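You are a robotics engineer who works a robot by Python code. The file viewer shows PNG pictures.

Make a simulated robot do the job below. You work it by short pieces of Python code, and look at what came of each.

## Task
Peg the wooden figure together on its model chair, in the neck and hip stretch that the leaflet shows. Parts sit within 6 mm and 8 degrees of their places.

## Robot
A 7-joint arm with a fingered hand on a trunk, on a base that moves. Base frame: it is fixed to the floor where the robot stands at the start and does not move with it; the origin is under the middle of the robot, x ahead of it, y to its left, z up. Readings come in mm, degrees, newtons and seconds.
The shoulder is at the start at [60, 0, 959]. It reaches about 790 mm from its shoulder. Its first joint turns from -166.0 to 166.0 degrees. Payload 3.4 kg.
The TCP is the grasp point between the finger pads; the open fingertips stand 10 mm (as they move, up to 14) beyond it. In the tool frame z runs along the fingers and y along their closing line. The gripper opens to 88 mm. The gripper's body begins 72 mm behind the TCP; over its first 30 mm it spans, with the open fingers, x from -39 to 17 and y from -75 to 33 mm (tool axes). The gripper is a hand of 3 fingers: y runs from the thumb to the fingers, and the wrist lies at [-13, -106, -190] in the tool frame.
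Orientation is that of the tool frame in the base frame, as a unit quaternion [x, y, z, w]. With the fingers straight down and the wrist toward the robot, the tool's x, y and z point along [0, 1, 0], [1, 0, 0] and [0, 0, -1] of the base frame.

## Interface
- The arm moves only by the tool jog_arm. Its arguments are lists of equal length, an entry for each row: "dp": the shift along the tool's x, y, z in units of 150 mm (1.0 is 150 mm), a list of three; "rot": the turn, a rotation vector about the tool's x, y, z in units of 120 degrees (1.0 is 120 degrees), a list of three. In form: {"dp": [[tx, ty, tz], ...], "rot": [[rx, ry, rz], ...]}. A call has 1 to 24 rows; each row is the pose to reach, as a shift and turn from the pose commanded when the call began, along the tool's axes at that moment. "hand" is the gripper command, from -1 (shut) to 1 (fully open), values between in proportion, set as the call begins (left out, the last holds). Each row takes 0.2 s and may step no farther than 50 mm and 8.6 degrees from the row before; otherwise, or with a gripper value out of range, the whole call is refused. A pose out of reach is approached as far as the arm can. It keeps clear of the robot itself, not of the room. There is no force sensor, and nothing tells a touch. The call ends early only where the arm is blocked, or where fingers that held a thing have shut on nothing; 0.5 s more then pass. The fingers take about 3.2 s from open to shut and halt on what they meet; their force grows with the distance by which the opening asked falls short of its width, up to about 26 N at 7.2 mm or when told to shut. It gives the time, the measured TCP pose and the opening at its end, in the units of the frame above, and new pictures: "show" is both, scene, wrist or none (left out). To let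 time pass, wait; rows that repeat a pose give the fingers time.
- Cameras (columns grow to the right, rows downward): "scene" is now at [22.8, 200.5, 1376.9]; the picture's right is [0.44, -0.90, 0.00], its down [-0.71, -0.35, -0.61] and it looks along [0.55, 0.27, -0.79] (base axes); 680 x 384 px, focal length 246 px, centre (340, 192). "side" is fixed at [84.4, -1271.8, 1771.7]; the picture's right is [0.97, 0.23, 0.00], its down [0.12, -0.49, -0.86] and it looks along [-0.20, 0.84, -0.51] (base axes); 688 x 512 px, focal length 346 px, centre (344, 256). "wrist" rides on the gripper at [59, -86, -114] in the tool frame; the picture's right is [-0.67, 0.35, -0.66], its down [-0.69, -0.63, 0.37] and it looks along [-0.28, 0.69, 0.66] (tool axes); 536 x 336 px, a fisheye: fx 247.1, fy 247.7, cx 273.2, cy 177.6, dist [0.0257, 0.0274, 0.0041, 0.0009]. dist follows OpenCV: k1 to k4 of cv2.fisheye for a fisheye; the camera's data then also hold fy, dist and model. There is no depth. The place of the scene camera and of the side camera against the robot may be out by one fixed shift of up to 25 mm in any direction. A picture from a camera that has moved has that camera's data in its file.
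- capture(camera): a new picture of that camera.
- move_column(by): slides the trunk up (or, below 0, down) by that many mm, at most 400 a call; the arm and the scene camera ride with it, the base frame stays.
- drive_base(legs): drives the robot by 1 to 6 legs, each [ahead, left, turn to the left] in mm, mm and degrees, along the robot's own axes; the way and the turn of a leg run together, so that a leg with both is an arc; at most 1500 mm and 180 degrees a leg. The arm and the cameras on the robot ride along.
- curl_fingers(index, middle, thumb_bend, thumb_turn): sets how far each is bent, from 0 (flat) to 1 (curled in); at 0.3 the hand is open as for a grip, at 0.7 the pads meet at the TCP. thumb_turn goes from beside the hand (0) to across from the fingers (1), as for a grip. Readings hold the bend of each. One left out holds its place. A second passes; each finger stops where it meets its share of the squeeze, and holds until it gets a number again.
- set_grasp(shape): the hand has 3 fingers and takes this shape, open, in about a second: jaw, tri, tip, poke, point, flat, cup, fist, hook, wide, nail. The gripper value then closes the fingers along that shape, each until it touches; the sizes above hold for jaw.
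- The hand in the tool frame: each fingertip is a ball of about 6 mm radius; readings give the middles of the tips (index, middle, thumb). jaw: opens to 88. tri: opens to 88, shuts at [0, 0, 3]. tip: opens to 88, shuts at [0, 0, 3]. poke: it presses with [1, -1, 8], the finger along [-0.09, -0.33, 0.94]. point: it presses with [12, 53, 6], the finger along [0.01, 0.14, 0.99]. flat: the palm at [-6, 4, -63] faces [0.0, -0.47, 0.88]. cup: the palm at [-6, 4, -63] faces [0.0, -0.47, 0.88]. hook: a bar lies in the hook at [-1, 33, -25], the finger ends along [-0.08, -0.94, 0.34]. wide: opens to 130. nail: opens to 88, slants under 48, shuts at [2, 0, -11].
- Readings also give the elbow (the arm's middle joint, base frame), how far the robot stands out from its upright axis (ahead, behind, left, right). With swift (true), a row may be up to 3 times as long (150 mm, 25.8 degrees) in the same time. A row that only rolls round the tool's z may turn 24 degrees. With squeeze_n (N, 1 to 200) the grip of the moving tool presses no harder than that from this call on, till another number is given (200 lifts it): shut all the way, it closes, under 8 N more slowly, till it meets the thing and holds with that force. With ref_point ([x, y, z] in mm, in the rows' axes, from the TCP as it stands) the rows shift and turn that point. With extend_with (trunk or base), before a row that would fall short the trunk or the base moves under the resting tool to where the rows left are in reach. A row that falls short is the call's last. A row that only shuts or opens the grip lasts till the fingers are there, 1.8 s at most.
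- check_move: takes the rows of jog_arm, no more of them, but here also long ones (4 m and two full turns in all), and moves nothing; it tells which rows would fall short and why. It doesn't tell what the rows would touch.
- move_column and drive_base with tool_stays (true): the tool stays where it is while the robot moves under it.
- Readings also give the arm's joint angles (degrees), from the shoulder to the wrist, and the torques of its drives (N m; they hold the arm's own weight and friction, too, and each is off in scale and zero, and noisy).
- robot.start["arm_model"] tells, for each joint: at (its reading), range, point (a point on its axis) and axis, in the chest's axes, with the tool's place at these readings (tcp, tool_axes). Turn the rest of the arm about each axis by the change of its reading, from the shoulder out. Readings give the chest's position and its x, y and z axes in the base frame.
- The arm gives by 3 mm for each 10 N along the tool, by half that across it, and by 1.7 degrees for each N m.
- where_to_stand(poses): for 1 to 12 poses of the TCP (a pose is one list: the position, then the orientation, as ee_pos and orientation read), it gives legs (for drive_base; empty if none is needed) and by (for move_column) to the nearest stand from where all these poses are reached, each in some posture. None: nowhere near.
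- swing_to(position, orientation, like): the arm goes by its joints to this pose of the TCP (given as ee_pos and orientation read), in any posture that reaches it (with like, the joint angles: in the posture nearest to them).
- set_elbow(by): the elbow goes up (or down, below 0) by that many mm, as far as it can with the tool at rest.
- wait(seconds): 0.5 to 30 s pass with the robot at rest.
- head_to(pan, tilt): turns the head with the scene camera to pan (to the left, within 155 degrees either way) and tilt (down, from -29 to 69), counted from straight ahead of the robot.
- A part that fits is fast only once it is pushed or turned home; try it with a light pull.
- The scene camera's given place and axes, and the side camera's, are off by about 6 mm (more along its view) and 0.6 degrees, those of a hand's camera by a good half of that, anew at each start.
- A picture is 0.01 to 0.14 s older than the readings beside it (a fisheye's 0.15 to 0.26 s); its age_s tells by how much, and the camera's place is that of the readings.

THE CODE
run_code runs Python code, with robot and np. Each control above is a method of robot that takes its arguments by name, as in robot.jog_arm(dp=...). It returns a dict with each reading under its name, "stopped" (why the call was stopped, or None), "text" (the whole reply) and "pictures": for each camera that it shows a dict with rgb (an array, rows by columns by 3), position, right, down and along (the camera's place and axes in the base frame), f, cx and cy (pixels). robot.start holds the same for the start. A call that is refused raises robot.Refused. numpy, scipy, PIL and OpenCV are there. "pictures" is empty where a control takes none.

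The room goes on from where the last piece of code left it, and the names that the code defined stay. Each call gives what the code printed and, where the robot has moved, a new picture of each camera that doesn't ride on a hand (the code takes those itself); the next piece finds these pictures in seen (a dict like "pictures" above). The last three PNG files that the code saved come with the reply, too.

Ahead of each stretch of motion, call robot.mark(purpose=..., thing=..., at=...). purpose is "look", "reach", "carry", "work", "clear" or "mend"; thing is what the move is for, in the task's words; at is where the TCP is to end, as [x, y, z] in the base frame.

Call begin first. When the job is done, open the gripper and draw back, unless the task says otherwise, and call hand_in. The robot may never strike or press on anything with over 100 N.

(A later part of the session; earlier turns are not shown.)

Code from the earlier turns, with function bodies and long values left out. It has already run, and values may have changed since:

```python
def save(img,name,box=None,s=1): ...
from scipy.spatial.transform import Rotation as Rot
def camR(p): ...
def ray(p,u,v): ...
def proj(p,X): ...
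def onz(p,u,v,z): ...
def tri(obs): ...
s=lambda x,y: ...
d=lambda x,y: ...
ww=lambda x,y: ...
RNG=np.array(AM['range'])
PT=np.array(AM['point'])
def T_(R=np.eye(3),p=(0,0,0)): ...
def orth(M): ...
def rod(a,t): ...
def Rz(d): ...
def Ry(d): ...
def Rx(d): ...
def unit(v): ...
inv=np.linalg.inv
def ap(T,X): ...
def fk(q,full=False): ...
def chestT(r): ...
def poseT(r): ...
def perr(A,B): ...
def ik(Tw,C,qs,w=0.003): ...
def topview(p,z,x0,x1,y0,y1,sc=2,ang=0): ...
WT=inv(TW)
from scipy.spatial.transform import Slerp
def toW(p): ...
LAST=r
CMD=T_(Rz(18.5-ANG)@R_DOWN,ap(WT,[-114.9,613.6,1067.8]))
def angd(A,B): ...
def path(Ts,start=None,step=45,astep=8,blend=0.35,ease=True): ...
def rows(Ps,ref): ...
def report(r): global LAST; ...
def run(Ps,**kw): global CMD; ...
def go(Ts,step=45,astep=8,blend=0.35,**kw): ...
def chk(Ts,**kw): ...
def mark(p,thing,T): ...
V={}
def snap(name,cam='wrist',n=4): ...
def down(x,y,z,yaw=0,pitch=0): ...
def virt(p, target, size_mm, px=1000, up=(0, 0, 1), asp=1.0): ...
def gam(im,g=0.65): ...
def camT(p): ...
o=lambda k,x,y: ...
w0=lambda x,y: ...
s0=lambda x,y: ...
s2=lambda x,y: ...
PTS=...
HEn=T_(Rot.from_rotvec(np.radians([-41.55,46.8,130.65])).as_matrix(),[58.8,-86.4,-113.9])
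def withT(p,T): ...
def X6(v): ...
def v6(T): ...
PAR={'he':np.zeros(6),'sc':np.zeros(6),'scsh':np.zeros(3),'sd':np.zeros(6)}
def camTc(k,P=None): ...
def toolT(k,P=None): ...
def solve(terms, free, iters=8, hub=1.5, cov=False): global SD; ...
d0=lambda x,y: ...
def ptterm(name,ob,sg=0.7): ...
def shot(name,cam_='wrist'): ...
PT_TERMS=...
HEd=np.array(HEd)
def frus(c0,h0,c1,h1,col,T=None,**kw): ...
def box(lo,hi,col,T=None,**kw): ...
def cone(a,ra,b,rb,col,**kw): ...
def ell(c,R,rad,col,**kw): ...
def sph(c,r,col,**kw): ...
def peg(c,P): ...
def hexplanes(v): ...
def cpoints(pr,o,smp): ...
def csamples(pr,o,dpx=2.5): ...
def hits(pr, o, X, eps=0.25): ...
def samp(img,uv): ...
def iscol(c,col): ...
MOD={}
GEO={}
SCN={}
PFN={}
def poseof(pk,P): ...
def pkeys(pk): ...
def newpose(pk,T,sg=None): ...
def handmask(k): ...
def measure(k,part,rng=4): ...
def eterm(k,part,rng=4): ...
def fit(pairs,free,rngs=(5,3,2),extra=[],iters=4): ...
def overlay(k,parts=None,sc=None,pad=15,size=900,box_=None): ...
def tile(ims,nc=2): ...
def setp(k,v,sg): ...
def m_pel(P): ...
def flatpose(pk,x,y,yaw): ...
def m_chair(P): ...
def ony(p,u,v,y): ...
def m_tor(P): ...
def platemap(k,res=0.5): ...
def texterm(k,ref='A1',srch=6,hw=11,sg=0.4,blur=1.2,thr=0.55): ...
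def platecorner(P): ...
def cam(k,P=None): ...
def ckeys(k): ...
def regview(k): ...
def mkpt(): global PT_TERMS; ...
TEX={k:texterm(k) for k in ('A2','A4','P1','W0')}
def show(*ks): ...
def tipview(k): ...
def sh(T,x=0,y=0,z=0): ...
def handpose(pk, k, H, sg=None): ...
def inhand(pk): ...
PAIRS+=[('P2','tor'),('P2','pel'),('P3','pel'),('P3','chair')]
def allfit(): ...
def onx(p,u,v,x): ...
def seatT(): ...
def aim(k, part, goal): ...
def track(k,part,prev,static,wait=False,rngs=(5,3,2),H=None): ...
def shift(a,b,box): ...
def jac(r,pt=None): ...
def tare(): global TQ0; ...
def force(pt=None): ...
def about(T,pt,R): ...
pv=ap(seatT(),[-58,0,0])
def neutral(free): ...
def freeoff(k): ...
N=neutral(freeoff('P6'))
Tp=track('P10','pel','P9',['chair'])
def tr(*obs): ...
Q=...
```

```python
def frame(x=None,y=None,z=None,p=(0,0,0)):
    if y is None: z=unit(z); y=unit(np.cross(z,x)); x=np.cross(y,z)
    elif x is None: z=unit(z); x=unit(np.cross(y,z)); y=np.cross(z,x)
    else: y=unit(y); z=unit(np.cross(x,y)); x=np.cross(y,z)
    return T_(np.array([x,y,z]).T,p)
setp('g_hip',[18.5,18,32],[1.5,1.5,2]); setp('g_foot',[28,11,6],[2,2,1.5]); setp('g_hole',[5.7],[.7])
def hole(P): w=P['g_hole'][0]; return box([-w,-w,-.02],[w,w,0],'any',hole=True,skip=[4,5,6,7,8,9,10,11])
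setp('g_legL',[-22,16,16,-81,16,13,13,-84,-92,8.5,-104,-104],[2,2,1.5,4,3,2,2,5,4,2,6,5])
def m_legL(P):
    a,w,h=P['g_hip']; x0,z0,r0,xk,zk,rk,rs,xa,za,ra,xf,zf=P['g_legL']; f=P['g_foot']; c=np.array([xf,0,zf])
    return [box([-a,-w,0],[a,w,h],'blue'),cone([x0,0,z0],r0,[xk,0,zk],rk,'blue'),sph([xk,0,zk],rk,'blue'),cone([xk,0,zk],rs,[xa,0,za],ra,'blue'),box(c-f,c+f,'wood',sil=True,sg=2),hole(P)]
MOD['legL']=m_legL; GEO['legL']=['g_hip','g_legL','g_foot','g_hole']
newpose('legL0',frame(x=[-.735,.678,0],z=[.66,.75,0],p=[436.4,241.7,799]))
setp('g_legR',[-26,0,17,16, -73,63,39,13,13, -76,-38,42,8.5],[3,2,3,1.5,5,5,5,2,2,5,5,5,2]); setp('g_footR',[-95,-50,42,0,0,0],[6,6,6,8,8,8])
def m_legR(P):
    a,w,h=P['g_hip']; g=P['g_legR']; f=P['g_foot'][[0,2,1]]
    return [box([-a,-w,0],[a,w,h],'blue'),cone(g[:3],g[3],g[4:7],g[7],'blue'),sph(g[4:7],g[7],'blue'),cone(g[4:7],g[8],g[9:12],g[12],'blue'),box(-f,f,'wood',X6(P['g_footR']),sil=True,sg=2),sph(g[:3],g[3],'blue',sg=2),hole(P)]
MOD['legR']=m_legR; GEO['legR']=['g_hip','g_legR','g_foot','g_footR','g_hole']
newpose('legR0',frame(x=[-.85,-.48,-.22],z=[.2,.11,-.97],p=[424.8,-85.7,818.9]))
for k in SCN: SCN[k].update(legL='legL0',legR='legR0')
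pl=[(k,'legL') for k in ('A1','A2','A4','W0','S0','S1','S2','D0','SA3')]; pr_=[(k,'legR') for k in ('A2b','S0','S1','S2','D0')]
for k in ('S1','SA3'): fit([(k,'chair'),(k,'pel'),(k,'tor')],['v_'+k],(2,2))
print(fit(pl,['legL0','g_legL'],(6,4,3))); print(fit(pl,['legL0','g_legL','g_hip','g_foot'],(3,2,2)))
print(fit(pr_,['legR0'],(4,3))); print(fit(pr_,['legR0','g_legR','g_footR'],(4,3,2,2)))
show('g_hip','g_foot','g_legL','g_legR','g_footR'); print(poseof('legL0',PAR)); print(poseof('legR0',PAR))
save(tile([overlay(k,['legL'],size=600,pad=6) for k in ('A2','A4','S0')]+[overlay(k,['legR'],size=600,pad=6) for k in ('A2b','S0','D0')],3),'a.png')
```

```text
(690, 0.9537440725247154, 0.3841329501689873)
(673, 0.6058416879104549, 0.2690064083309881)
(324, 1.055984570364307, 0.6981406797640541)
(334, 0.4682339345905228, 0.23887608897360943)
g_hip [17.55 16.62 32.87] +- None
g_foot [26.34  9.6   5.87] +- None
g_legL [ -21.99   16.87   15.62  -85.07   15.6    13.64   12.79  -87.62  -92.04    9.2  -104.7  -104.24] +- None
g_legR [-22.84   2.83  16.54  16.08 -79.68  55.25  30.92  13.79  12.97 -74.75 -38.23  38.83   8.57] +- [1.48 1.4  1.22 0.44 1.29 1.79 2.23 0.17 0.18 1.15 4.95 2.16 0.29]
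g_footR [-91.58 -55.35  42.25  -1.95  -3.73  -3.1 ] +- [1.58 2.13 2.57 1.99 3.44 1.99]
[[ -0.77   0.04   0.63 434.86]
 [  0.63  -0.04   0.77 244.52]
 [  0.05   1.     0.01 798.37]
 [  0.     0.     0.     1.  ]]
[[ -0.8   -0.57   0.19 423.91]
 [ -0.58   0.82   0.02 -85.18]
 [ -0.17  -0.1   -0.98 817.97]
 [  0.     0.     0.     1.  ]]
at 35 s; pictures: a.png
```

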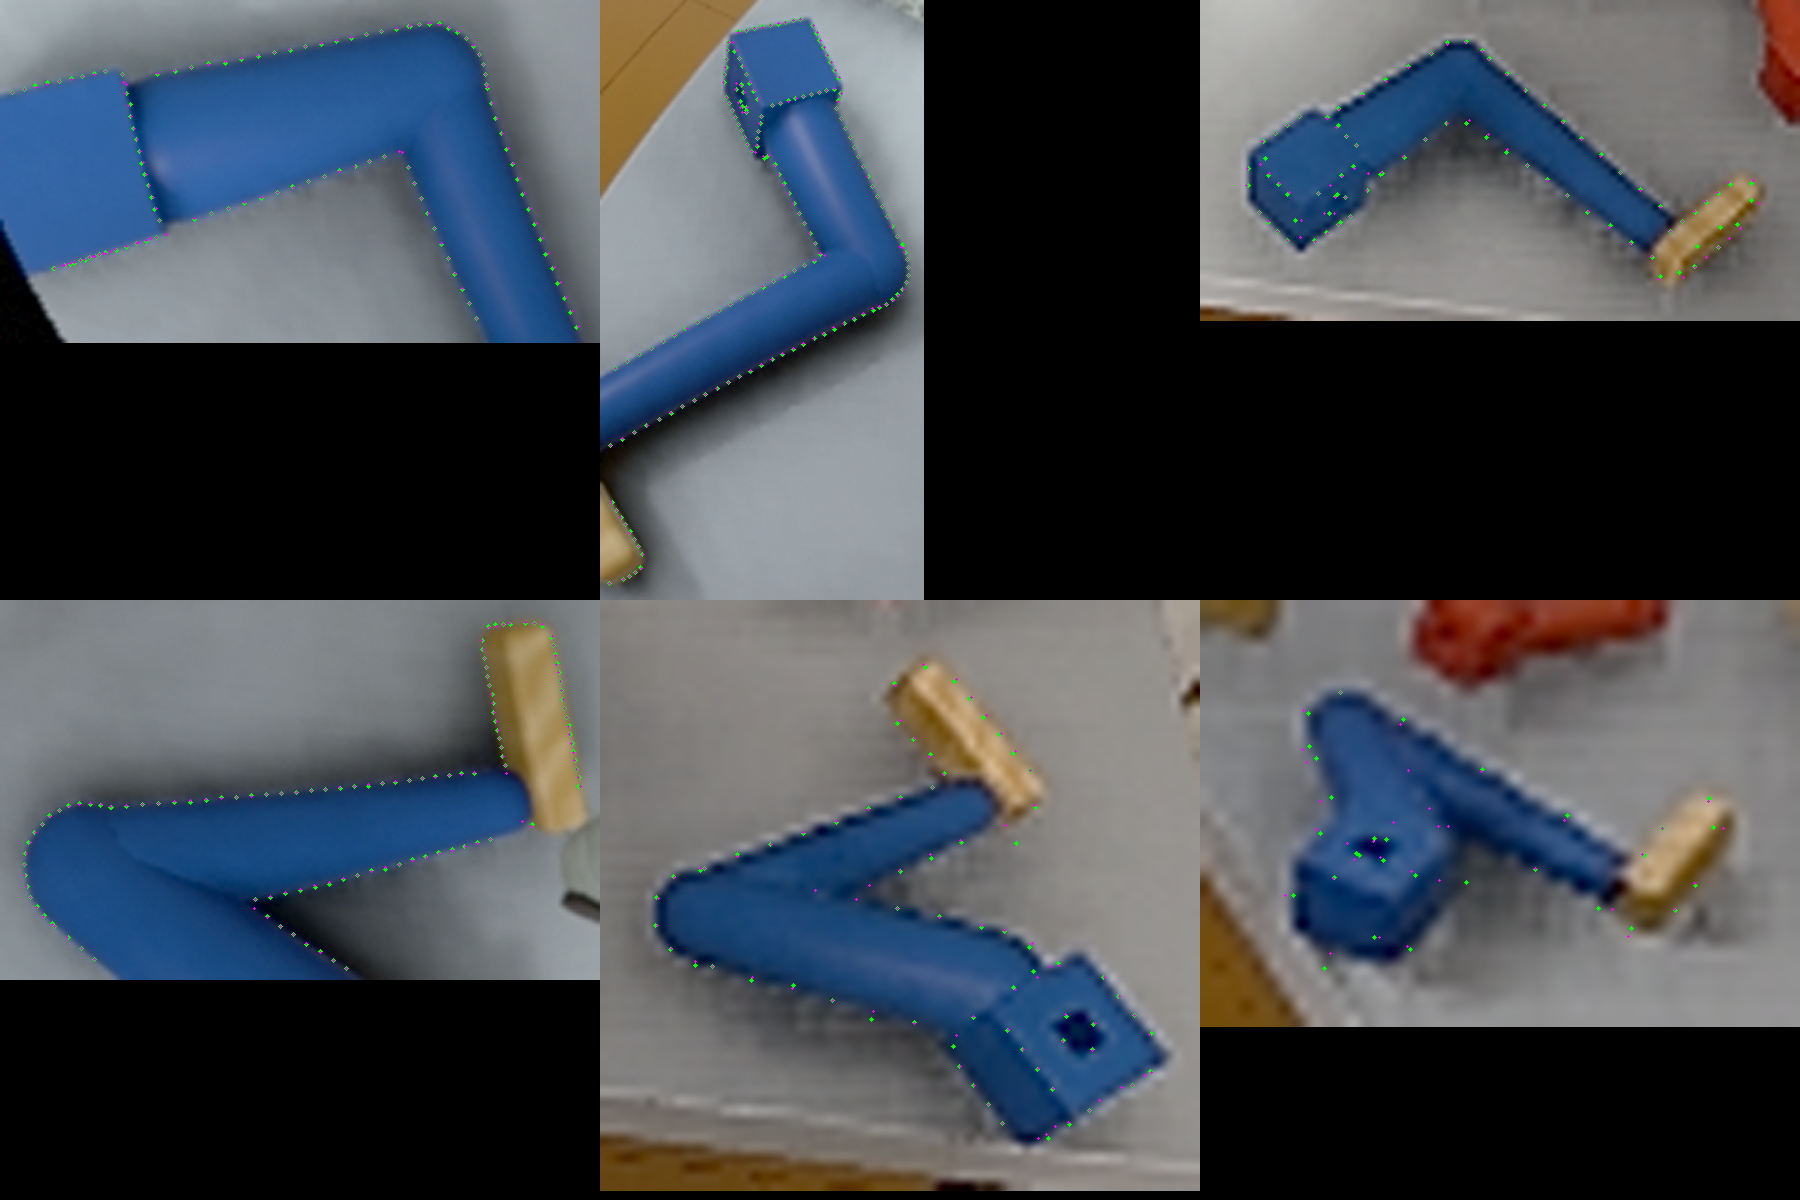

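```python
def sdf(pr,X):
    if pr['t']=='hex':
        if 'pl' not in pr: pr['pl']=hexplanes(pr['v'])
        n,d=pr['pl']; D=X@n.T-d; m=D.max(1); return np.where(m>0,np.sqrt((np.maximum(D,0)**2).sum(1)),m)
    if pr['t']=='cone':
        ab=pr['b']-pr['a']; s=np.clip((X-pr['a'])@ab/(ab@ab),0,1)
        return np.linalg.norm(X-pr['a']-s[:,None]*ab,axis=1)-(pr['ra']+(pr['rb']-pr['ra'])*s)
    d=X-pr['c']; k=np.linalg.norm(d@inv(pr['M']).T,axis=1); return np.linalg.norm(d,axis=1)*(1-1/np.maximum(k,1e-6))
def chain(pts,n=4):
    pts=np.array(pts,float); return np.concatenate([np.linspace(a,b,n,endpoint=False) for a,b in zip(pts,pts[1:])]+[pts[-1:]])
def handsph(gap,c=0):
    yf=gap/2+6+c; yt=-gap/2-6+c; L=[]
    for x,e in ((6,0),(-9,5)):
        L.append(chain([[x,yf,3,6],[x,np.interp(yf,[6,19.5,40,49],[11,22,37.7,43])+e*.5,-13,7],[x,np.interp(yf,[6,19.5,40,49],[22,29,36.7,37])+e,-33,9],[x,16+e*.6,-72,13]]))
    L.append(chain([[0,yt,3,7],[0,np.interp(-yt,[6,27,50],[21,34,46])*-1,-18,9],[0,np.interp(-yt,[6,27,50],[32,38,38])*-1,-42,13],[-2,-30,-78,20]]))
    L.append(chain([[-8,5,-78,18],[-8,-45,-112,22]])); L.append(chain([[-22,5,-78,16],[-22,-45,-112,18]]))
    L.append(chain([[-13,-62,-131,36],[-13,-85,-162,40],[-13,-106,-190,50]],2))
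    L.append(chain([[60,-90,-116,20],[35,-85,-135,10],[0,-78,-150,10]],3))
    return np.concatenate(L)
def partsph(n):
    L=[]
    for q in MOD[n](PAR):
        if q.get('hole'): continue
        if q['t']=='hex':
            for a,b,_,_ in HEd: L.append(np.c_[np.linspace(q['v'][a],q['v'][b],5),np.zeros(5)])
        elif q['t']=='cone': L.append(np.linspace(np.r_[q['a'],q['ra']],np.r_[q['b'],q['rb']],10))
        else: L.append(np.r_[q['c'],np.linalg.norm(q['M'],axis=0).mean()][None])
    return np.concatenate(L)
MOD['room']=lambda P:[box([404,-158,735],[1010,990,781],'any'),box([420,-150,0],[470,-100,735],'any'),
   dict(t='hex',col='any',v=np.array([[808,-150,781],[1000,-150,781],[1000,275,781],[808,275,781],[957,-150,1052],[1000,-150,1052],[1000,275,1052],[957,275,1052.]])),
   dict(t='hex',col='any',v=np.array([[760,540,781],[1000,540,781],[1000,990,781],[760,990,781],[900,540,1052],[1000,540,1052],[1000,990,1052],[900,990,1052.]])),
   box([840,340,781],[980,480,950],'any'),box([430,570,781],[760,990,812],'any')]
MOD['legS']=lambda P:[cone([772,65,800],24,[775,-135,795],16,'blue'),cone([790,-145,792],12,[735,-145,792],12,'wood')]
ENV={'room':np.eye(4),'legS':np.eye(4),'chair':poseof('chair0',PAR),'tor':poseof('tor0',PAR),'pel':poseof('pel_P10',PAR),'legL':poseof('legL0',PAR),'legR':poseof('legR0',PAR)}
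def envprims(skip=()): return [(n,inv(T),MOD[n](PAR)) for n,T in ENV.items() if n not in skip]
def clear(S,T,E):
    X=ap(T,S[:,:3]); best=(1e9,None,None)
    for n,Ti,qs in E:
        Y=ap(Ti,X)
        if n not in('room','legS') and np.linalg.norm(Y,axis=1).min()>330: continue
        d=np.min([sdf(q,Y) for q in qs if not q.get('hole')],0)-S[:,3]; i=d.argmin()
        if d[i]<best[0]: best=(round(float(d[i]),1),n,S[i,:3].round().tolist())
    return best
def armsph(q,C):
    _,P=fk(q,True); return chain([np.r_[ap(C,P[1]),60],np.r_[ap(C,P[3]),55],np.r_[ap(C,P[4]),48],np.r_[ap(C,P[5]),40]],5)
def qmarg(q): return float(np.minimum(q-RNG[:,0],RNG[:,1]-q).min())
def ikbest(T,C,seeds=None):
    out=[]
    w=ap(inv(C)@T,[-13,-106,-190])-PT[1]; az=-np.degrees(np.arctan2(w[1],w[0]))
    if np.linalg.norm(w)>578: return None,np.linalg.norm(w)
    for s_ in seeds or [[az,30,0,80,a,50,b] for a,b in((0,0),(90,-90),(-90,90),(90,90),(-90,-90))]:
        q,e=ik(T,C,np.array(s_,float))
        if e<1: out.append((qmarg(q),q))
    return (max(out,key=lambda x:x[0])[1].round() if out else None),round(np.linalg.norm(w))
def Cnow(): return WT@chestT(LAST)
goalL=ENV['pel']@T_(p=[-40,-21,5.8])
E0=envprims(['legL'])
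for tilt in (0,15,30):
  for yaw in (0,15,30):
    for sgn in (1,-1):
        R=Rx(tilt)@Rz(yaw)@frame(y=[0,0,-sgn],z=[0,-1,0])[:3,:3]
        Gp=T_(R,[-48,0,16.3])@T_(p=[1,2,-4])
        a=ENV['legL']@Gp; b=goalL@Gp; S=handsph(50)
        print(tilt,yaw,sgn,'self',clear(S,Gp,[('me',np.eye(4),MOD['legL'](PAR))])[0],'pick',clear(S,a,E0),ikbest(a,Cnow()),'put',clear(S,b,E0),ikbest(b,Cnow()))
```

```text
0 0 1 self 7.2 pick (9.2, 'room', [0.0, -31.0, 3.0]) (array([-44.,  39., -42.,  98.,   1.,  80., 132.]), 428) put (2.0, 'chair', [-9.0, 24.0, -62.0]) (array([-56.,  70., -44.,  31.,  -5., 115., -64.]), 569)
0 0 -1 self 7.3 pick (8.7, 'room', [0.0, -31.0, 3.0]) (array([ 76.,  26.,  64., 128.,  26.,  29., -87.]), 317) put (-40.2, 'room', [-13.0, -106.0, -190.0]) (None, 565)
0 15 1 self 7.2 pick (7.4, 'room', [6.0, 31.0, 3.0]) (array([-31.,  43., -34.,  88.,   4.,  91., 120.]), 460) put (7.9, 'chair', [-9.0, 31.0, 3.0]) (array([-65.,  54., -34.,  59., -21.,  96., -64.]), 532)
0 15 -1 self 7.3 pick (7.7, 'room', [-9.0, 31.0, 3.0]) (array([ 69.,  36.,  57., 117.,  17.,  43., -75.]), 361) put (-40.4, 'room', [-13.0, -106.0, -190.0]) (array([-79.,  88., -59.,  62., -49., 110., 108.]), 526)
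0 30 1 self 6.7 pick (5.6, 'room', [6.0, 31.0, 3.0]) (array([-21.,  51., -29.,  76.,   7., 103., 110.]), 493) put (8.9, 'chair', [-9.0, 31.0, 3.0]) (array([-70.,  42., -29.,  78., -32.,  82., -65.]), 489)
0 30 -1 self 7.3 pick (5.7, 'room', [-9.0, 31.0, 3.0]) (array([ 64.,  46.,  52., 105.,  15.,  56., -67.]), 403) put (-28.9, 'room', [-13.0, -106.0, -190.0]) (array([-85.,  78., -50.,  80., -60., 102., 126.]), 482)
15 0 1 self 7.2 pick (1.6, 'room', [0.0, -31.0, 3.0]) (array([-47.,  52., -46.,  87.,   0.,  92., 130.]), 463) put (4.5, 'chair', [-9.0, 38.0, -33.0]) (array([-59.,  59., -44.,  45.,   3., 104., -63.]), 554)
15 0 -1 self 7.3 pick (1.2, 'room', [-9.0, 31.0, 3.0]) (array([ 67.,  29.,  66., 121., -10.,  36., -48.]), 345) put (8.3, 'chair', [0.0, -38.0, -42.0]) (None, 569)
15 15 1 self 7.2 pick (1.3, 'room', [0.0, -31.0, 3.0]) (array([-33.,  55., -36.,  76.,   1., 103., 123.]), 493) put (7.9, 'chair', [-9.0, 31.0, 3.0]) (array([-67.,  46., -38.,  66., -11.,  87., -65.]), 516)
15 15 -1 self 7.3 pick (-0.8, 'room', [-9.0, 31.0, 3.0]) (array([ 65.,  42.,  64., 110., -11.,  49., -43.]), 385) put (10.9, 'room', [-13.0, -106.0, -190.0]) (array([-77.,  81., -56.,  59., -43., 111., 112.]), 531)
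15 30 1 self 7.2 pick (1.0, 'room', [0.0, -31.0, 3.0]) (None, 521) put (8.9, 'chair', [-9.0, 31.0, 3.0]) (array([-69.,  33., -30.,  84., -26.,  73., -63.]), 472)
15 30 -1 self 7.3 pick (-2.7, 'room', [-9.0, 31.0, 3.0]) (array([ 50.,  41.,  43., 100.,  10.,  61., -53.]), 421) put (8.2, 'room', [-13.0, -106.0, -190.0]) (array([-77.,  65., -35.,  78., -64., 108., 134.]), 487)
30 0 1 self 7.2 pick (-31.5, 'chair', [-13.0, -106.0, -190.0]) (array([-47.,  65., -47.,  76.,  -2., 104., 128.]), 494) put (7.3, 'chair', [-9.0, 32.0, -1.0]) (array([-52.,  44., -27.,  57.,  -1.,  94., -59.]), 536)
30 0 -1 self 7.2 pick (-6.8, 'room', [-9.0, 31.0, 3.0]) (array([ 34.,  23.,  37., 112.,  -8.,  47., -43.]), 379) put (13.4, 'chair', [0.0, -35.0, -13.0]) (None, 568)
30 15 1 self 7.2 pick (-5.8, 'room', [0.0, -31.0, 3.0]) (None, 522) put (8.0, 'chair', [-9.0, 31.0, 3.0]) (array([-67.,  36., -38.,  75.,  -3.,  77., -67.]), 496)
30 15 -1 self 7.3 pick (-8.7, 'room', [-9.0, 31.0, 3.0]) (array([ 49.,  40.,  54., 102., -18.,  60., -32.]), 414) put (14.0, 'chair', [0.0, -31.0, 3.0]) (array([-78.,  74., -56.,  60., -34., 108., 115.]), 530)
30 30 1 self 7.2 pick (-6.1, 'room', [0.0, -31.0, 3.0]) (None, 547) put (9.2, 'chair', [-9.0, 31.0, 3.0]) (array([-72.,  25., -35.,  91., -17.,  62., -65.]), 451)
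30 30 -1 self 7.3 pick (-10.4, 'room', [-9.0, 31.0, 3.0]) (array([ 38.,  41.,  37.,  93.,   1.,  68., -39.]), 444) put (14.4, 'chair', [0.0, -31.0, 3.0]) (array([-82.,  62., -43.,  78., -50., 100., 136.]), 488)
at 35 s; pictures: none, as the robot has not moved
```

```python
b=LAST['bend']; print(b)
R1=sh(about(CMD,ap(CMD,[0,21,4]),Ry(-6)),1,0,20); R2=sh(about(CMD,ap(CMD,[0,21,4]),Ry(-8)),-3,0,50); R3=down(520,380,1010,-25,5)
mark('clear','pelvis',R3)
report(robot.curl_fingers(index=b[0]-0.025,middle=b[1]-0.025,thumb_bend=0.42))
go([R1,R2,R3],step=30)
p=shot('B1'); save(p['rgb'],'a.png',None,2.5)
GpL=T_(Rx(4)@Rz(15)@frame(y=[0,0,-1],z=[0,-1,0])[:3,:3],[-48,0,16.3])@T_(p=[0,2,-2])
GL=ENV['legL']@GpL
chk([GL@T_(p=[0,0,-80]),GL,sh(GL,0,0,180),sh(goalL@GpL,0,0,40)])
```

```text
[0.56, 0.56, 0.55, 1.0]
t 35.9 stopped None pos [614.38 441.4  940.6 ] err [ 3.18  0.52  0.92 -0.12 -0.39 -0.31] gap 47.7 
 q [-161.0, -36.8, -112.5, 87.0, -69.3, 57.8, 62.6] tq [-0.74, 6.75, 2.39, -3.58, 0.29, 0.12, -0.08] 
 tips [[5.9, 24.3, 3.6], [-8.5, 24.7, 4.7], [-4.6, -38.1, 1.8]] elbow [ 296.73  197.95 1157.4 ]
t 38.8 stopped None pos [ 521.89  378.86 1011.5 ] err [ 1.89 -1.14  1.5   0.09  0.01 -0.  ] gap 47.3 
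 q [-133.7, 4.0, -101.2, 101.7, -36.4, 60.4, 72.2] tq [-0.37, 1.26, -0.59, -6.45, -0.45, -0.21, -0.05] 
 tips [[5.2, 24.4, 3.9], [-8.0, 22.8, 5.1], [-4.1, -37.1, 2.2]] elbow [ 146.02  250.67 1219.8 ]
B1 tool err by camera [ 0.17 -1.05  2.68  0.   -0.12 -0.26]
40 rows: would fall short: row 12, 13, 19, 20, 21 (row 12: joint 6 at its end (1 is at the shoulder); short by 15.0 mm and 0.0 degrees; another posture of the arm reaches the last pose; with extend_with the robot looks for a place from which the rows are in reach)
fingertips at the last pose, as now bent (base frame): [[365.0, 557.0, 939.0], [376.0, 563.0, 941.0], [372.0, 559.0, 1001.0]]
at 39 s; pictures: scene, side, a.png
```

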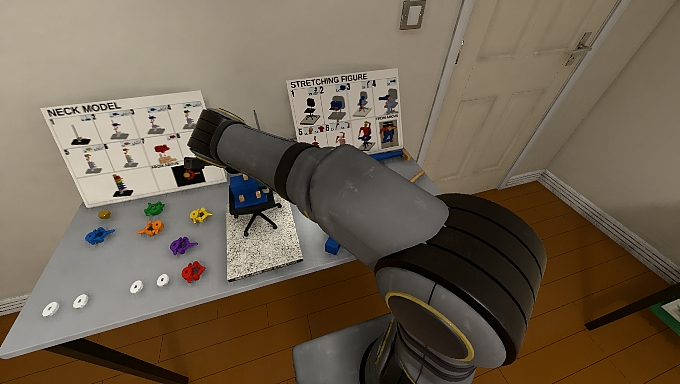

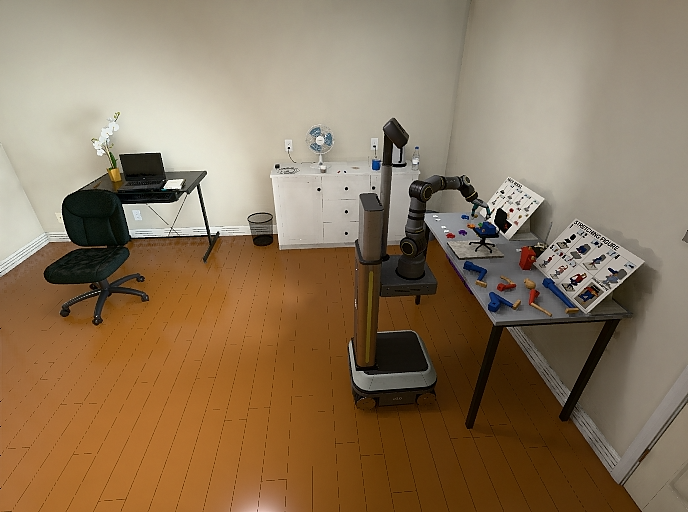

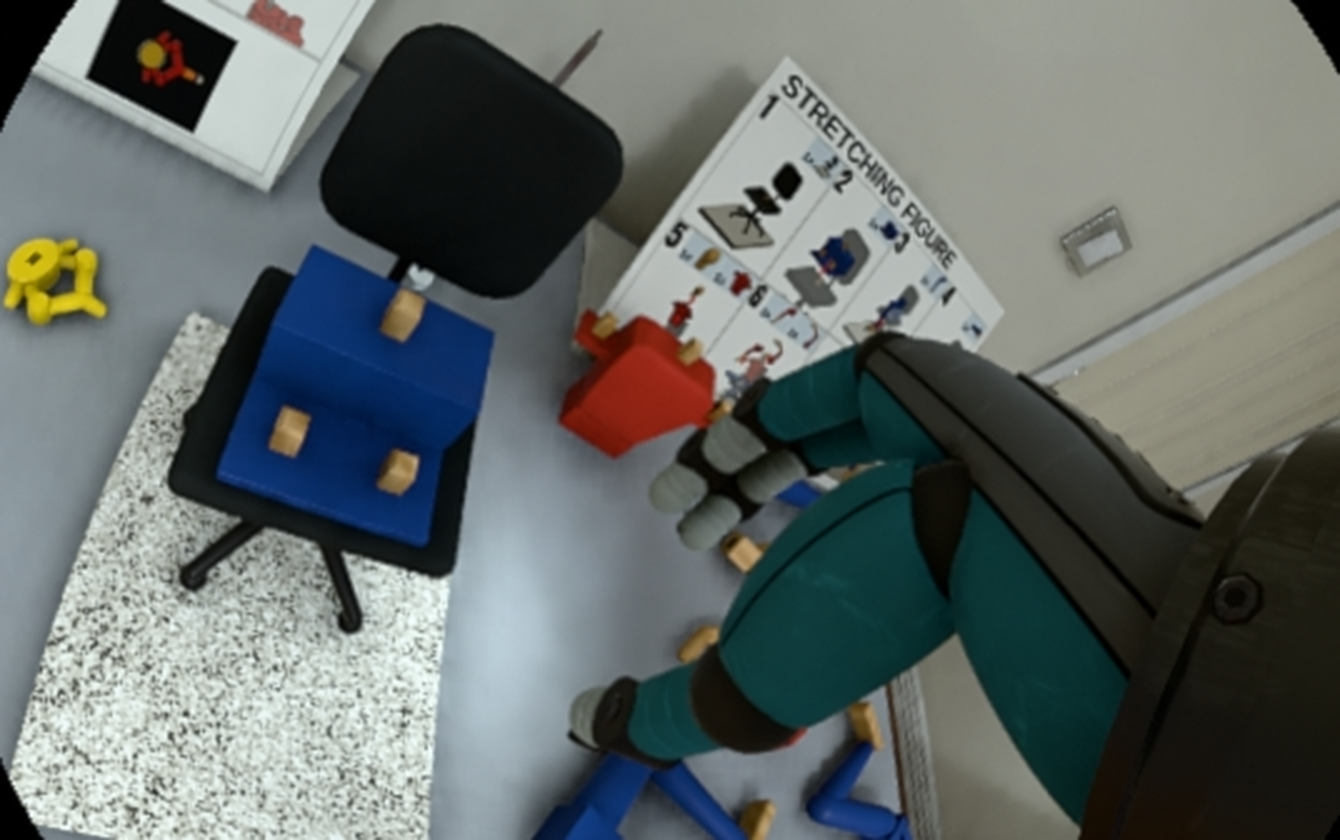

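```python
def onchair(pk,ck,fn,keys):
    PFN[pk]=(lambda P:poseof(ck,P)@fn(P),list(pkeys(ck))+keys)
setp('m_pel',np.zeros(6),[.7,.7,.5,.3,.3,.5])
REL={'pel':(lambda P:T_(p=[0,0,P['g_seat'][3]])@X6(P['m_pel']),['g_seat','m_pel'])}
STATE=dict(chair='chair0',tor='tor0',legL='legL0',legR='legR0')
def newchair(ck):
    flatpose(ck,*PAR[STATE['chair']]); STATE['chair']=ck
    for n,(fn,keys) in REL.items(): onchair(n+'@'+ck,ck,fn,keys); STATE[n]=n+'@'+ck
def syncenv():
    for n,pk in STATE.items(): ENV[n]=poseof(pk,PAR)
newchair('chair1'); SCN['B1']=dict(STATE)
print(fit([('B1','chair'),('B1','pel'),('B1','tor'),('B1','legR')],['chair1','v_B1'],(6,4,2)))
TEX['B1']=texterm('B1'); PAIRS+=[('B1',n) for n in STATE]+pl+pr_
TEX={k:v for k,v in TEX.items() if k in ('A2','A4','P1','W0','P2','P3','B1')}; TEXG=dict(TEX)
def allfit(): print(fit(PAIRS,list(PAR),(2.5,2),PT_TERMS+list(TEXG.values()),iters=3))
allfit(); show('chair0','chair1','m_pel','g_seat','g_back','g_hip','g_legL','g_legR','zt'); syncenv()
goalL=ENV['pel']@T_(p=[-40,-21,5.8]); GL=ENV['legL']@GpL
def simpath(Ps,q=None,gap=50,held=None,skip=(),C=None,verbose=True):
    q=np.array(LAST['joint angles'] if q is None else q,float); C=Cnow() if C is None else C; E=envprims(skip); S=handsph(gap); PS=partsph(held[0]) if held else None
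    for i,T in enumerate(Ps):
        q,e=ik(T,C,q*0.9+0.1*np.array([q[0]-q[2],q[1],0,q[3],q[4],q[5],q[6]]))
        if verbose: print(i,T[:3,3].round(),q.round(),round(e,1),'hand',clear(S,T,E)[:2],'arm',clear(armsph(q,C),np.eye(4),E)[:2],('part',clear(PS,T@held[1],E)[:2]) if held else '')
    return q
def mix(A,B,s,p=None):
    return T_(Slerp([0,1],Rot.from_matrix([A[:3,:3],B[:3,:3]]))(s).as_matrix(),A[:3,3]*(1-s)+B[:3,3]*s if p is None else p)
pre=GL@T_(p=[0,0,-55])
WA=[mix(CMD,pre,0.5,[490,260,920]),pre]
q=simpath(path(WA)[::2]+[GL])
PUT=goalL@GpL
WB=[sh(GL,0,0,50),mix(GL,PUT,0.35,[470,240,930]),mix(GL,PUT,0.8,[450,340,975]),sh(PUT,-25,0,40),sh(PUT,0,0,25)]
simpath(path(WB,GL),q,30,('legL',inv(GpL)),['legL'])
chk(WA+[GL]+WB,blend=0.01)
```

```text
(529, 0.7074117473270017, 0.3854973800274372)
(6053, 0.5064394457952578, 0.21332342737427012)
chair0 [607.27 441.34   0.07] +- [0.75 0.74 0.1 ]
chair1 [614.74 443.13   1.46] +- [0.79 0.77 0.11]
m_pel [-0.67  0.7   0.51  0.03 -0.07  0.21] +- [0.25 0.19 0.31 0.19 0.2  0.16]
g_seat [-66.69  40.26  56.79 121.73  16.42   6.97   0.26] +- [0.2  0.26 0.14 0.35 0.39 0.42 0.11]
g_back [ 53.02 152.33  56.8  237.32  50.11   7.03] +- [0.86 1.2  0.99 0.9  0.2  0.73]
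g_hip [17.75 16.61 32.87] +- [0.12 0.19 0.15]
g_legL [ -21.99   16.88   15.62  -85.15   15.77   13.54   12.71  -87.62  -92.05    9.15 -104.81 -104.08] +- [2.   0.18 0.13 0.23 0.49 0.12 0.12 0.67 3.99 0.19 0.93 0.73]
g_legR [-22.91   2.5   17.85  16.   -79.89  55.47  32.18  13.75  12.96 -74.88 -37.95  41.94   8.59] +- [1.37 1.36 1.19 0.41 1.28 1.76 2.11 0.18 0.18 1.21 4.94 1.88 0.28]
zt [781.21] +- [0.95]
0 [ 517.  370. 1002.] [-124.    6.  -92.  103.  -35.   62.   75.] 0.0 hand (81.5, 'pel') arm (267.7, 'room') 
1 [509. 336. 977.] [-106.   12.  -81.  103.  -28.   66.   80.] 0.0 hand (96.4, 'chair') arm (238.1, 'pel') 
2 [500. 302. 951.] [-93.  17. -73. 103. -23.  71.  86.] 0.0 hand (94.6, 'chair') arm (206.3, 'pel') 
3 [494. 272. 927.] [-79.  23. -66. 102. -17.  75.  91.] 0.0 hand (88.4, 'pel') arm (171.8, 'pel') 
4 [492. 251. 905.] [-66.  29. -59.  97. -11.  82.  96.] 0.0 hand (72.2, 'pel') arm (138.5, 'pel') 
5 [493. 238. 885.] [-54.  36. -53.  90.  -4.  89. 101.] 0.0 hand (65.9, 'legL') arm (105.6, 'chair') 
6 [495. 226. 865.] [-43.  43. -48.  83.   1.  97. 108.] 0.0 hand (49.9, 'legL') arm (90.2, 'chair') 
7 [497. 216. 851.] [-35.  47. -44.  78.   5. 102. 115.] 0.0 hand (38.0, 'legL') arm (97.6, 'chair') 
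8 [481. 225. 798.] [-35.  48. -39.  85.   6.  94. 119.] 0.0 hand (5.6, 'room') arm (82.3, 'pel') 
0 [481. 225. 825.] [-34.  44. -37.  84.   3.  97. 120.] 0.0 hand (33.0, 'room') arm (92.1, 'pel') ('part', (26.6, 'room'))
1 [481. 226. 854.] [-33.  39. -36.  85.   0.  99. 124.] 0.0 hand (62.3, 'room') arm (103.2, 'chair') ('part', (54.2, 'room'))
2 [479. 228. 866.] [-34.  33. -35.  88.  -0.  97. 133.] 0.0 hand (75.2, 'room') arm (115.8, 'chair') ('part', (60.0, 'room'))
3 [477. 230. 878.] [-34.  28. -33.  91.  -1.  95. 142.] 0.0 hand (86.7, 'room') arm (140.3, 'pel') ('part', (66.0, 'room'))
4 [476. 233. 890.] [-34.  23. -31.  94.  -2.  93. 151.] 0.0 hand (98.1, 'room') arm (155.3, 'pel') ('part', (72.5, 'room'))
5 [474. 235. 902.] [-34.  18. -29.  97.  -4.  91. 161.] 0.0 hand (108.3, 'room') arm (169.9, 'pel') ('part', (79.7, 'room'))
6 [472. 238. 914.] [-38.  14. -31.  99.  -5.  89. 169.] 0.0 hand (117.5, 'room') arm (183.0, 'pel') ('part', (86.7, 'room'))
7 [470. 244. 923.] [-66.  17. -61. 102.   1.  87. 172.] 0.0 hand (125.3, 'room') arm (193.5, 'pel') ('part', (93.1, 'room'))
8 [468. 251. 932.] [-84.  26. -83. 104.  10.  85. 172.] 0.0 hand (131.7, 'room') arm (201.8, 'pel') ('part', (95.3, 'chair'))
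9 [466. 260. 939.] [-91.  37. -95. 105.  19.  85. 172.] 0.0 hand (136.7, 'room') arm (208.1, 'pel') ('part', (89.8, 'chair'))
10 [464. 271. 944.] [ -94.   49. -102.  107.   29.   88.  172.] 0.0 hand (136.5, 'chair') arm (213.0, 'pel') ('part', (82.2, 'chair'))
11 [461. 283. 949.] [ -94.   64. -109.  107.   40.   92.  172.] 0.0 hand (133.4, 'chair') arm (217.8, 'pel') ('part', (76.3, 'chair'))
12 [459. 294. 954.] [ -91.   80. -117.  107.   51.  101.  172.] 0.0 hand (131.3, 'chair') arm (222.8, 'pel') ('part', (72.7, 'chair'))
13 [457. 306. 960.] [ -82.   98. -130.  107.   64.  114.  172.] 0.0 hand (125.7, 'chair') arm (210.5, 'room') ('part', (71.3, 'chair'))
14 [455. 317. 965.] [ -82.  104. -134.  109.   67.  115.  172.] 19.6 hand (121.0, 'chair') arm (198.5, 'room') ('part', (69.2, 'chair'))
15 [453. 329. 970.] [ -82.  108. -138.  111.   68.  115.  172.] 40.8 hand (117.1, 'chair') arm (191.9, 'room') ('part', (66.4, 'chair'))
16 [455. 344. 972.] [ -81.  111. -142.  112.   69.  115.  172.] 64.4 hand (108.6, 'chair') arm (183.9, 'room') ('part', (60.9, 'chair'))
17 [464. 362. 972.] [ -79.  115. -145.  112.   71.  115.  172.] 90.8 hand (94.9, 'chair') arm (174.1, 'room') ('part', (51.4, 'pel'))
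18 [477. 383. 969.] [ -78.  117. -147.  110.   73.  115.  172.] 119.5 hand (77.7, 'chair') arm (165.8, 'room') ('part', (39.3, 'pel'))
19 [490. 404. 966.] [ -77.  116. -147.  107.   74.  115.  172.] 149.1 hand (61.9, 'pel') arm (164.2, 'room') ('part', (29.1, 'pel'))
20 [507. 422. 960.] [ -76.  116. -147.  104.   75.  115.  172.] 176.1 hand (41.9, 'chair') arm (159.5, 'room') ('part', (21.0, 'pel'))
21 [526. 422. 949.] [ -74.  118. -147.  104.   80.  114.  172.] 180.9 hand (19.9, 'chair') arm (148.6, 'room') ('part', (2.2, 'pel'))
37 rows: every row is in reach
fingertips at the last pose, as now bent (base frame): [[372.0, 558.0, 924.0], [383.0, 565.0, 926.0], [380.0, 561.0, 986.0]]
at 39 s; pictures: scene, side
```

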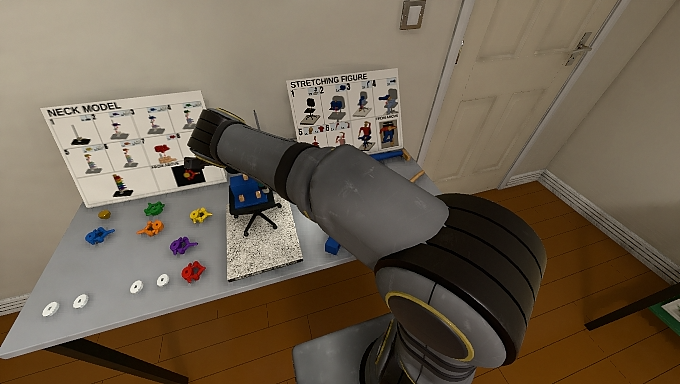

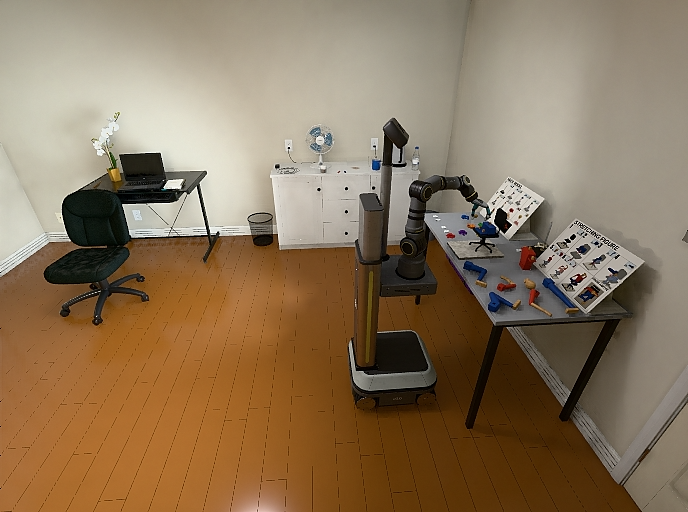

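```python
from scipy.special import comb
def bez(P,s): P=np.array(P,float); n=len(P)-1; return sum(comb(n,i)*s**i*(1-s)**(n-i)*P[i] for i in range(n+1))
def jpath(Ta,qa,Tb,qb,ctrl=(),n=10,C=None):
    C=Cnow() if C is None else C
    qa,_=ik(Ta,C,np.array(qa,float)); qb,_=ik(Tb,C,np.array(qb,float))
    return [T_((C@fk(qa+(qb-qa)*s))[:3,:3],bez([Ta[:3,3],*ctrl,Tb[:3,3]],s)) for s in np.linspace(0,1,n+1)[1:-1]]+[Tb]
a=sh(GL,0,0,50); b=sh(PUT,-40,-10,45)
WB=[a]+jpath(a,q,b,[-65,52,-34,60,-20,93,-64],[[460,225,960],[430,300,1000]])+[sh(PUT,0,0,25)]
simpath(path(WB,GL),q,30,('legL',inv(GpL)),['legL'])
chk(WA+[GL]+WB,blend=0.01)
```

```text
0 [481. 225. 825.] [-34.  44. -37.  84.   3.  97. 120.] 0.0 hand (33.0, 'room') arm (92.1, 'pel') ('part', (26.7, 'room'))
1 [480. 225. 854.] [-32.  40. -34.  84.  -2. 100. 118.] 0.0 hand (62.0, 'room') arm (97.7, 'chair') ('part', (51.9, 'room'))
2 [478. 226. 865.] [-30.  37. -30.  84.  -6. 101. 112.] 0.0 hand (73.7, 'room') arm (98.3, 'chair') ('part', (55.1, 'room'))
3 [475. 227. 877.] [-28.  34. -26.  84.  -9. 101. 106.] 0.0 hand (84.0, 'room') arm (100.2, 'chair') ('part', (57.6, 'room'))
4 [473. 229. 887.] [-26.  32. -22.  84. -13. 102. 100.] 0.0 hand (91.4, 'chair') arm (101.2, 'chair') ('part', (59.5, 'room'))
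5 [471. 231. 897.] [-25.  31. -19.  84. -16. 102.  93.] 0.0 hand (88.6, 'pel') arm (102.6, 'chair') ('part', (60.8, 'room'))
6 [468. 234. 907.] [-23.  29. -16.  85. -18. 103.  87.] 0.0 hand (77.9, 'pel') arm (104.8, 'chair') ('part', (61.5, 'room'))
7 [466. 238. 915.] [-22.  28. -13.  84. -21. 103.  80.] 0.0 hand (68.5, 'pel') arm (127.9, 'pel') ('part', (61.7, 'room'))
8 [464. 241. 924.] [-21.  27. -10.  84. -23. 104.  74.] 0.0 hand (63.0, 'pel') arm (130.6, 'pel') ('part', (61.6, 'room'))
9 [462. 246. 931.] [-21.  26.  -7.  84. -25. 104.  67.] 0.0 hand (62.0, 'pel') arm (133.2, 'pel') ('part', (61.1, 'room'))
10 [460. 251. 938.] [-21.  26.  -5.  84. -26. 105.  61.] 0.0 hand (65.1, 'pel') arm (134.8, 'pel') ('part', (60.2, 'room'))
11 [458. 257. 945.] [-21.  25.  -3.  83. -28. 105.  54.] 0.0 hand (73.4, 'pel') arm (137.5, 'pel') ('part', (59.4, 'room'))
12 [457. 263. 951.] [-21.  25.  -1.  83. -29. 105.  47.] 0.0 hand (84.2, 'pel') arm (139.7, 'pel') ('part', (58.3, 'room'))
13 [456. 269. 956.] [-21.  25.   1.  83. -31. 105.  41.] 0.0 hand (96.0, 'pel') arm (140.8, 'pel') ('part', (57.1, 'room'))
14 [455. 276. 961.] [-22.  25.   2.  82. -32. 105.  35.] 0.0 hand (108.0, 'pel') arm (142.4, 'pel') ('part', (56.2, 'room'))
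15 [454. 284. 965.] [-23.  25.   3.  82. -33. 106.  28.] 0.0 hand (103.5, 'chair') arm (143.3, 'pel') ('part', (54.9, 'room'))
16 [454. 292. 969.] [-24.  26.   5.  81. -34. 106.  22.] 0.0 hand (96.0, 'chair') arm (145.6, 'pel') ('part', (53.9, 'room'))
17 [454. 300. 972.] [-25.  26.   6.  81. -35. 106.  16.] 0.0 hand (89.9, 'chair') arm (148.9, 'pel') ('part', (43.9, 'chair'))
18 [455. 309. 974.] [-27.  26.   7.  80. -36. 106.  10.] 0.0 hand (83.7, 'pel') arm (151.6, 'pel') ('part', (37.4, 'chair'))
19 [456. 318. 976.] [-28.  27.   8.  80. -37. 106.   3.] 0.0 hand (80.3, 'pel') arm (156.1, 'pel') ('part', (36.6, 'chair'))
20 [457. 328. 978.] [-29.  28.   9.  79. -38. 106.  -3.] 0.0 hand (77.8, 'pel') arm (159.7, 'pel') ('part', (36.5, 'chair'))
21 [460. 338. 978.] [-31.  29.   9.  78. -39. 106.  -9.] 0.0 hand (74.2, 'pel') arm (162.0, 'pel') ('part', (36.6, 'chair'))
22 [462. 348. 979.] [-33.  30.  10.  77. -40. 106. -15.] 0.0 hand (71.8, 'pel') arm (166.1, 'pel') ('part', (37.4, 'chair'))
23 [465. 359. 978.] [-34.  31.  11.  76. -41. 105. -22.] 0.0 hand (69.3, 'pel') arm (169.8, 'pel') ('part', (38.2, 'chair'))
24 [469. 371. 977.] [-36.  32.  11.  75. -42. 105. -28.] 0.0 hand (68.3, 'pel') arm (174.6, 'pel') ('part', (40.2, 'chair'))
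25 [473. 382. 975.] [-37.  33.  11.  74. -43. 105. -35.] 0.0 hand (67.8, 'pel') arm (180.0, 'pel') ('part', (43.7, 'chair'))
26 [478. 394. 973.] [-39.  35.  12.  73. -45. 104. -41.] 0.0 hand (66.6, 'pel') arm (184.9, 'pel') ('part', (45.3, 'chair'))
27 [484. 406. 970.] [-41.  36.  12.  72. -46. 104. -48.] 0.0 hand (65.1, 'chair') arm (190.5, 'pel') ('part', (40.3, 'pel'))
28 [507. 417. 958.] [-41.  42.  10.  65. -47. 103. -53.] 0.0 hand (41.6, 'chair') arm (177.0, 'pel') ('part', (20.0, 'pel'))
29 [526. 422. 949.] [-42.  47.   9.  58. -48. 104. -56.] 0.0 hand (19.9, 'chair') arm (162.6, 'pel') ('part', (2.2, 'pel'))
45 rows: every row is in reach
fingertips at the last pose, as now bent (base frame): [[372.0, 558.0, 924.0], [383.0, 565.0, 926.0], [380.0, 561.0, 986.0]]
at 39 s; pictures: scene, side
```

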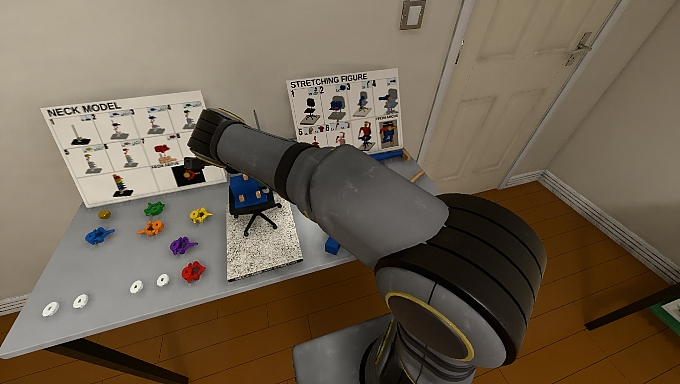

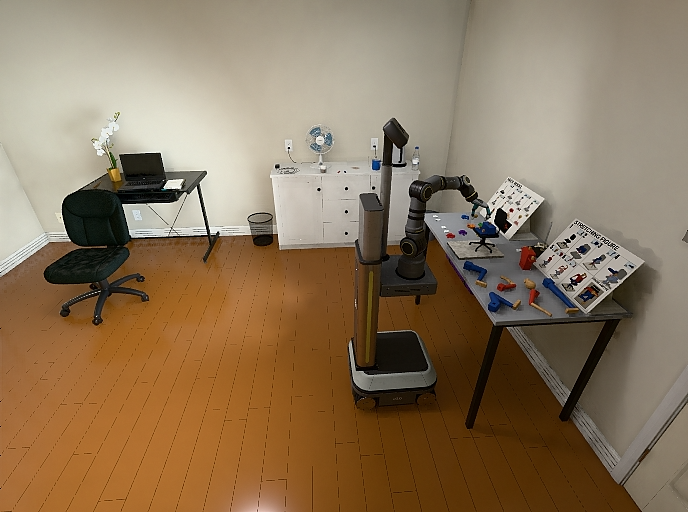

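```python
mark('reach','standing (left) leg',GL)
go(WA,hand=0.25)
report(robot.wait(seconds=0.5))
p=shot('L1'); SCN['L1']=dict(STATE)
print(fit([('L1','legL'),('L1','legR')],['v_L1'],(6,4,2)), perr(toolT('L1'),CMD))
PAIRS+=[('L1','legL'),('L1','legR')]; allfit(); show('g_hip','g_legL','g_legR','g_foot','g_footR'); syncenv(); print(perr(toolT('L1'),CMD))
save(overlay('L1',box_=(0,0,536,336),size=1340),'a.png')
```

```text
t 43.1 stopped None pos [499.07 215.26 850.8 ] err [ 2.57 -1.17  0.24 -0.02 -0.04  0.05] gap 54.3 
 q [-155.4, -49.4, -131.1, 77.6, -39.3, 113.3, 151.4] tq [-0.34, 9.37, 2.64, -4.85, -0.1, 0.35, 0.01] 
 tips [[5.5, 32.5, 3.5], [-8.7, 33.1, 4.2], [-0.4, -34.4, 2.4]] elbow [ 335.01  155.09 1112.9 ]
t 43.6 stopped None pos [499.41 215.99 850.9 ] err [ 2.91 -0.44  0.34 -0.02 -0.04  0.05] gap 54.3 
 q [-155.4, -49.4, -131.1, 77.6, -39.3, 113.4, 151.4] tq [-0.44, 9.3, 2.56, -4.68, -0.14, 0.29, 0.0] 
 tips [[5.5, 32.5, 3.5], [-8.7, 33.1, 4.2], [-0.4, -34.4, 2.4]] elbow [ 332.77  154.96 1112.  ]
L1 tool err by camera [ 0.74 -0.42  1.13 -0.05 -0.02  0.11]
(210, 0.8420998515263853, 0.5668212370029797) [ 0.34 -1.39 -0.55 -0.15 -0.01 -0.02]
(6253, 0.5161665947398751, 0.21877787515009572)
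g_hip [17.66 16.81 32.71] +- [0.12 0.17 0.13]
g_legL [ -22.01   16.83   15.75  -84.87   15.35   13.74   12.77  -87.29  -92.03    9.09 -104.35 -104.71] +- [2.   0.17 0.11 0.21 0.45 0.09 0.09 0.63 3.99 0.17 0.88 0.68]
g_legR [-23.59   3.24  16.83  15.7  -79.74  55.04  34.33  13.84  12.92 -73.73 -37.79  43.03   8.64] +- [1.35 1.19 0.76 0.3  1.01 1.49 1.45 0.16 0.17 0.95 4.94 1.43 0.28]
g_foot [25.9   9.71  5.92] +- [0.51 0.37 0.28]
g_footR [-91.23 -54.6   43.23  -0.38  -2.67  -2.94] +- [1.3  1.79 1.83 2.41 2.85 1.7 ]
[ 0.4  -0.76 -0.2  -0.08 -0.04  0.03]
at 44 s; pictures: scene, side, a.png
```

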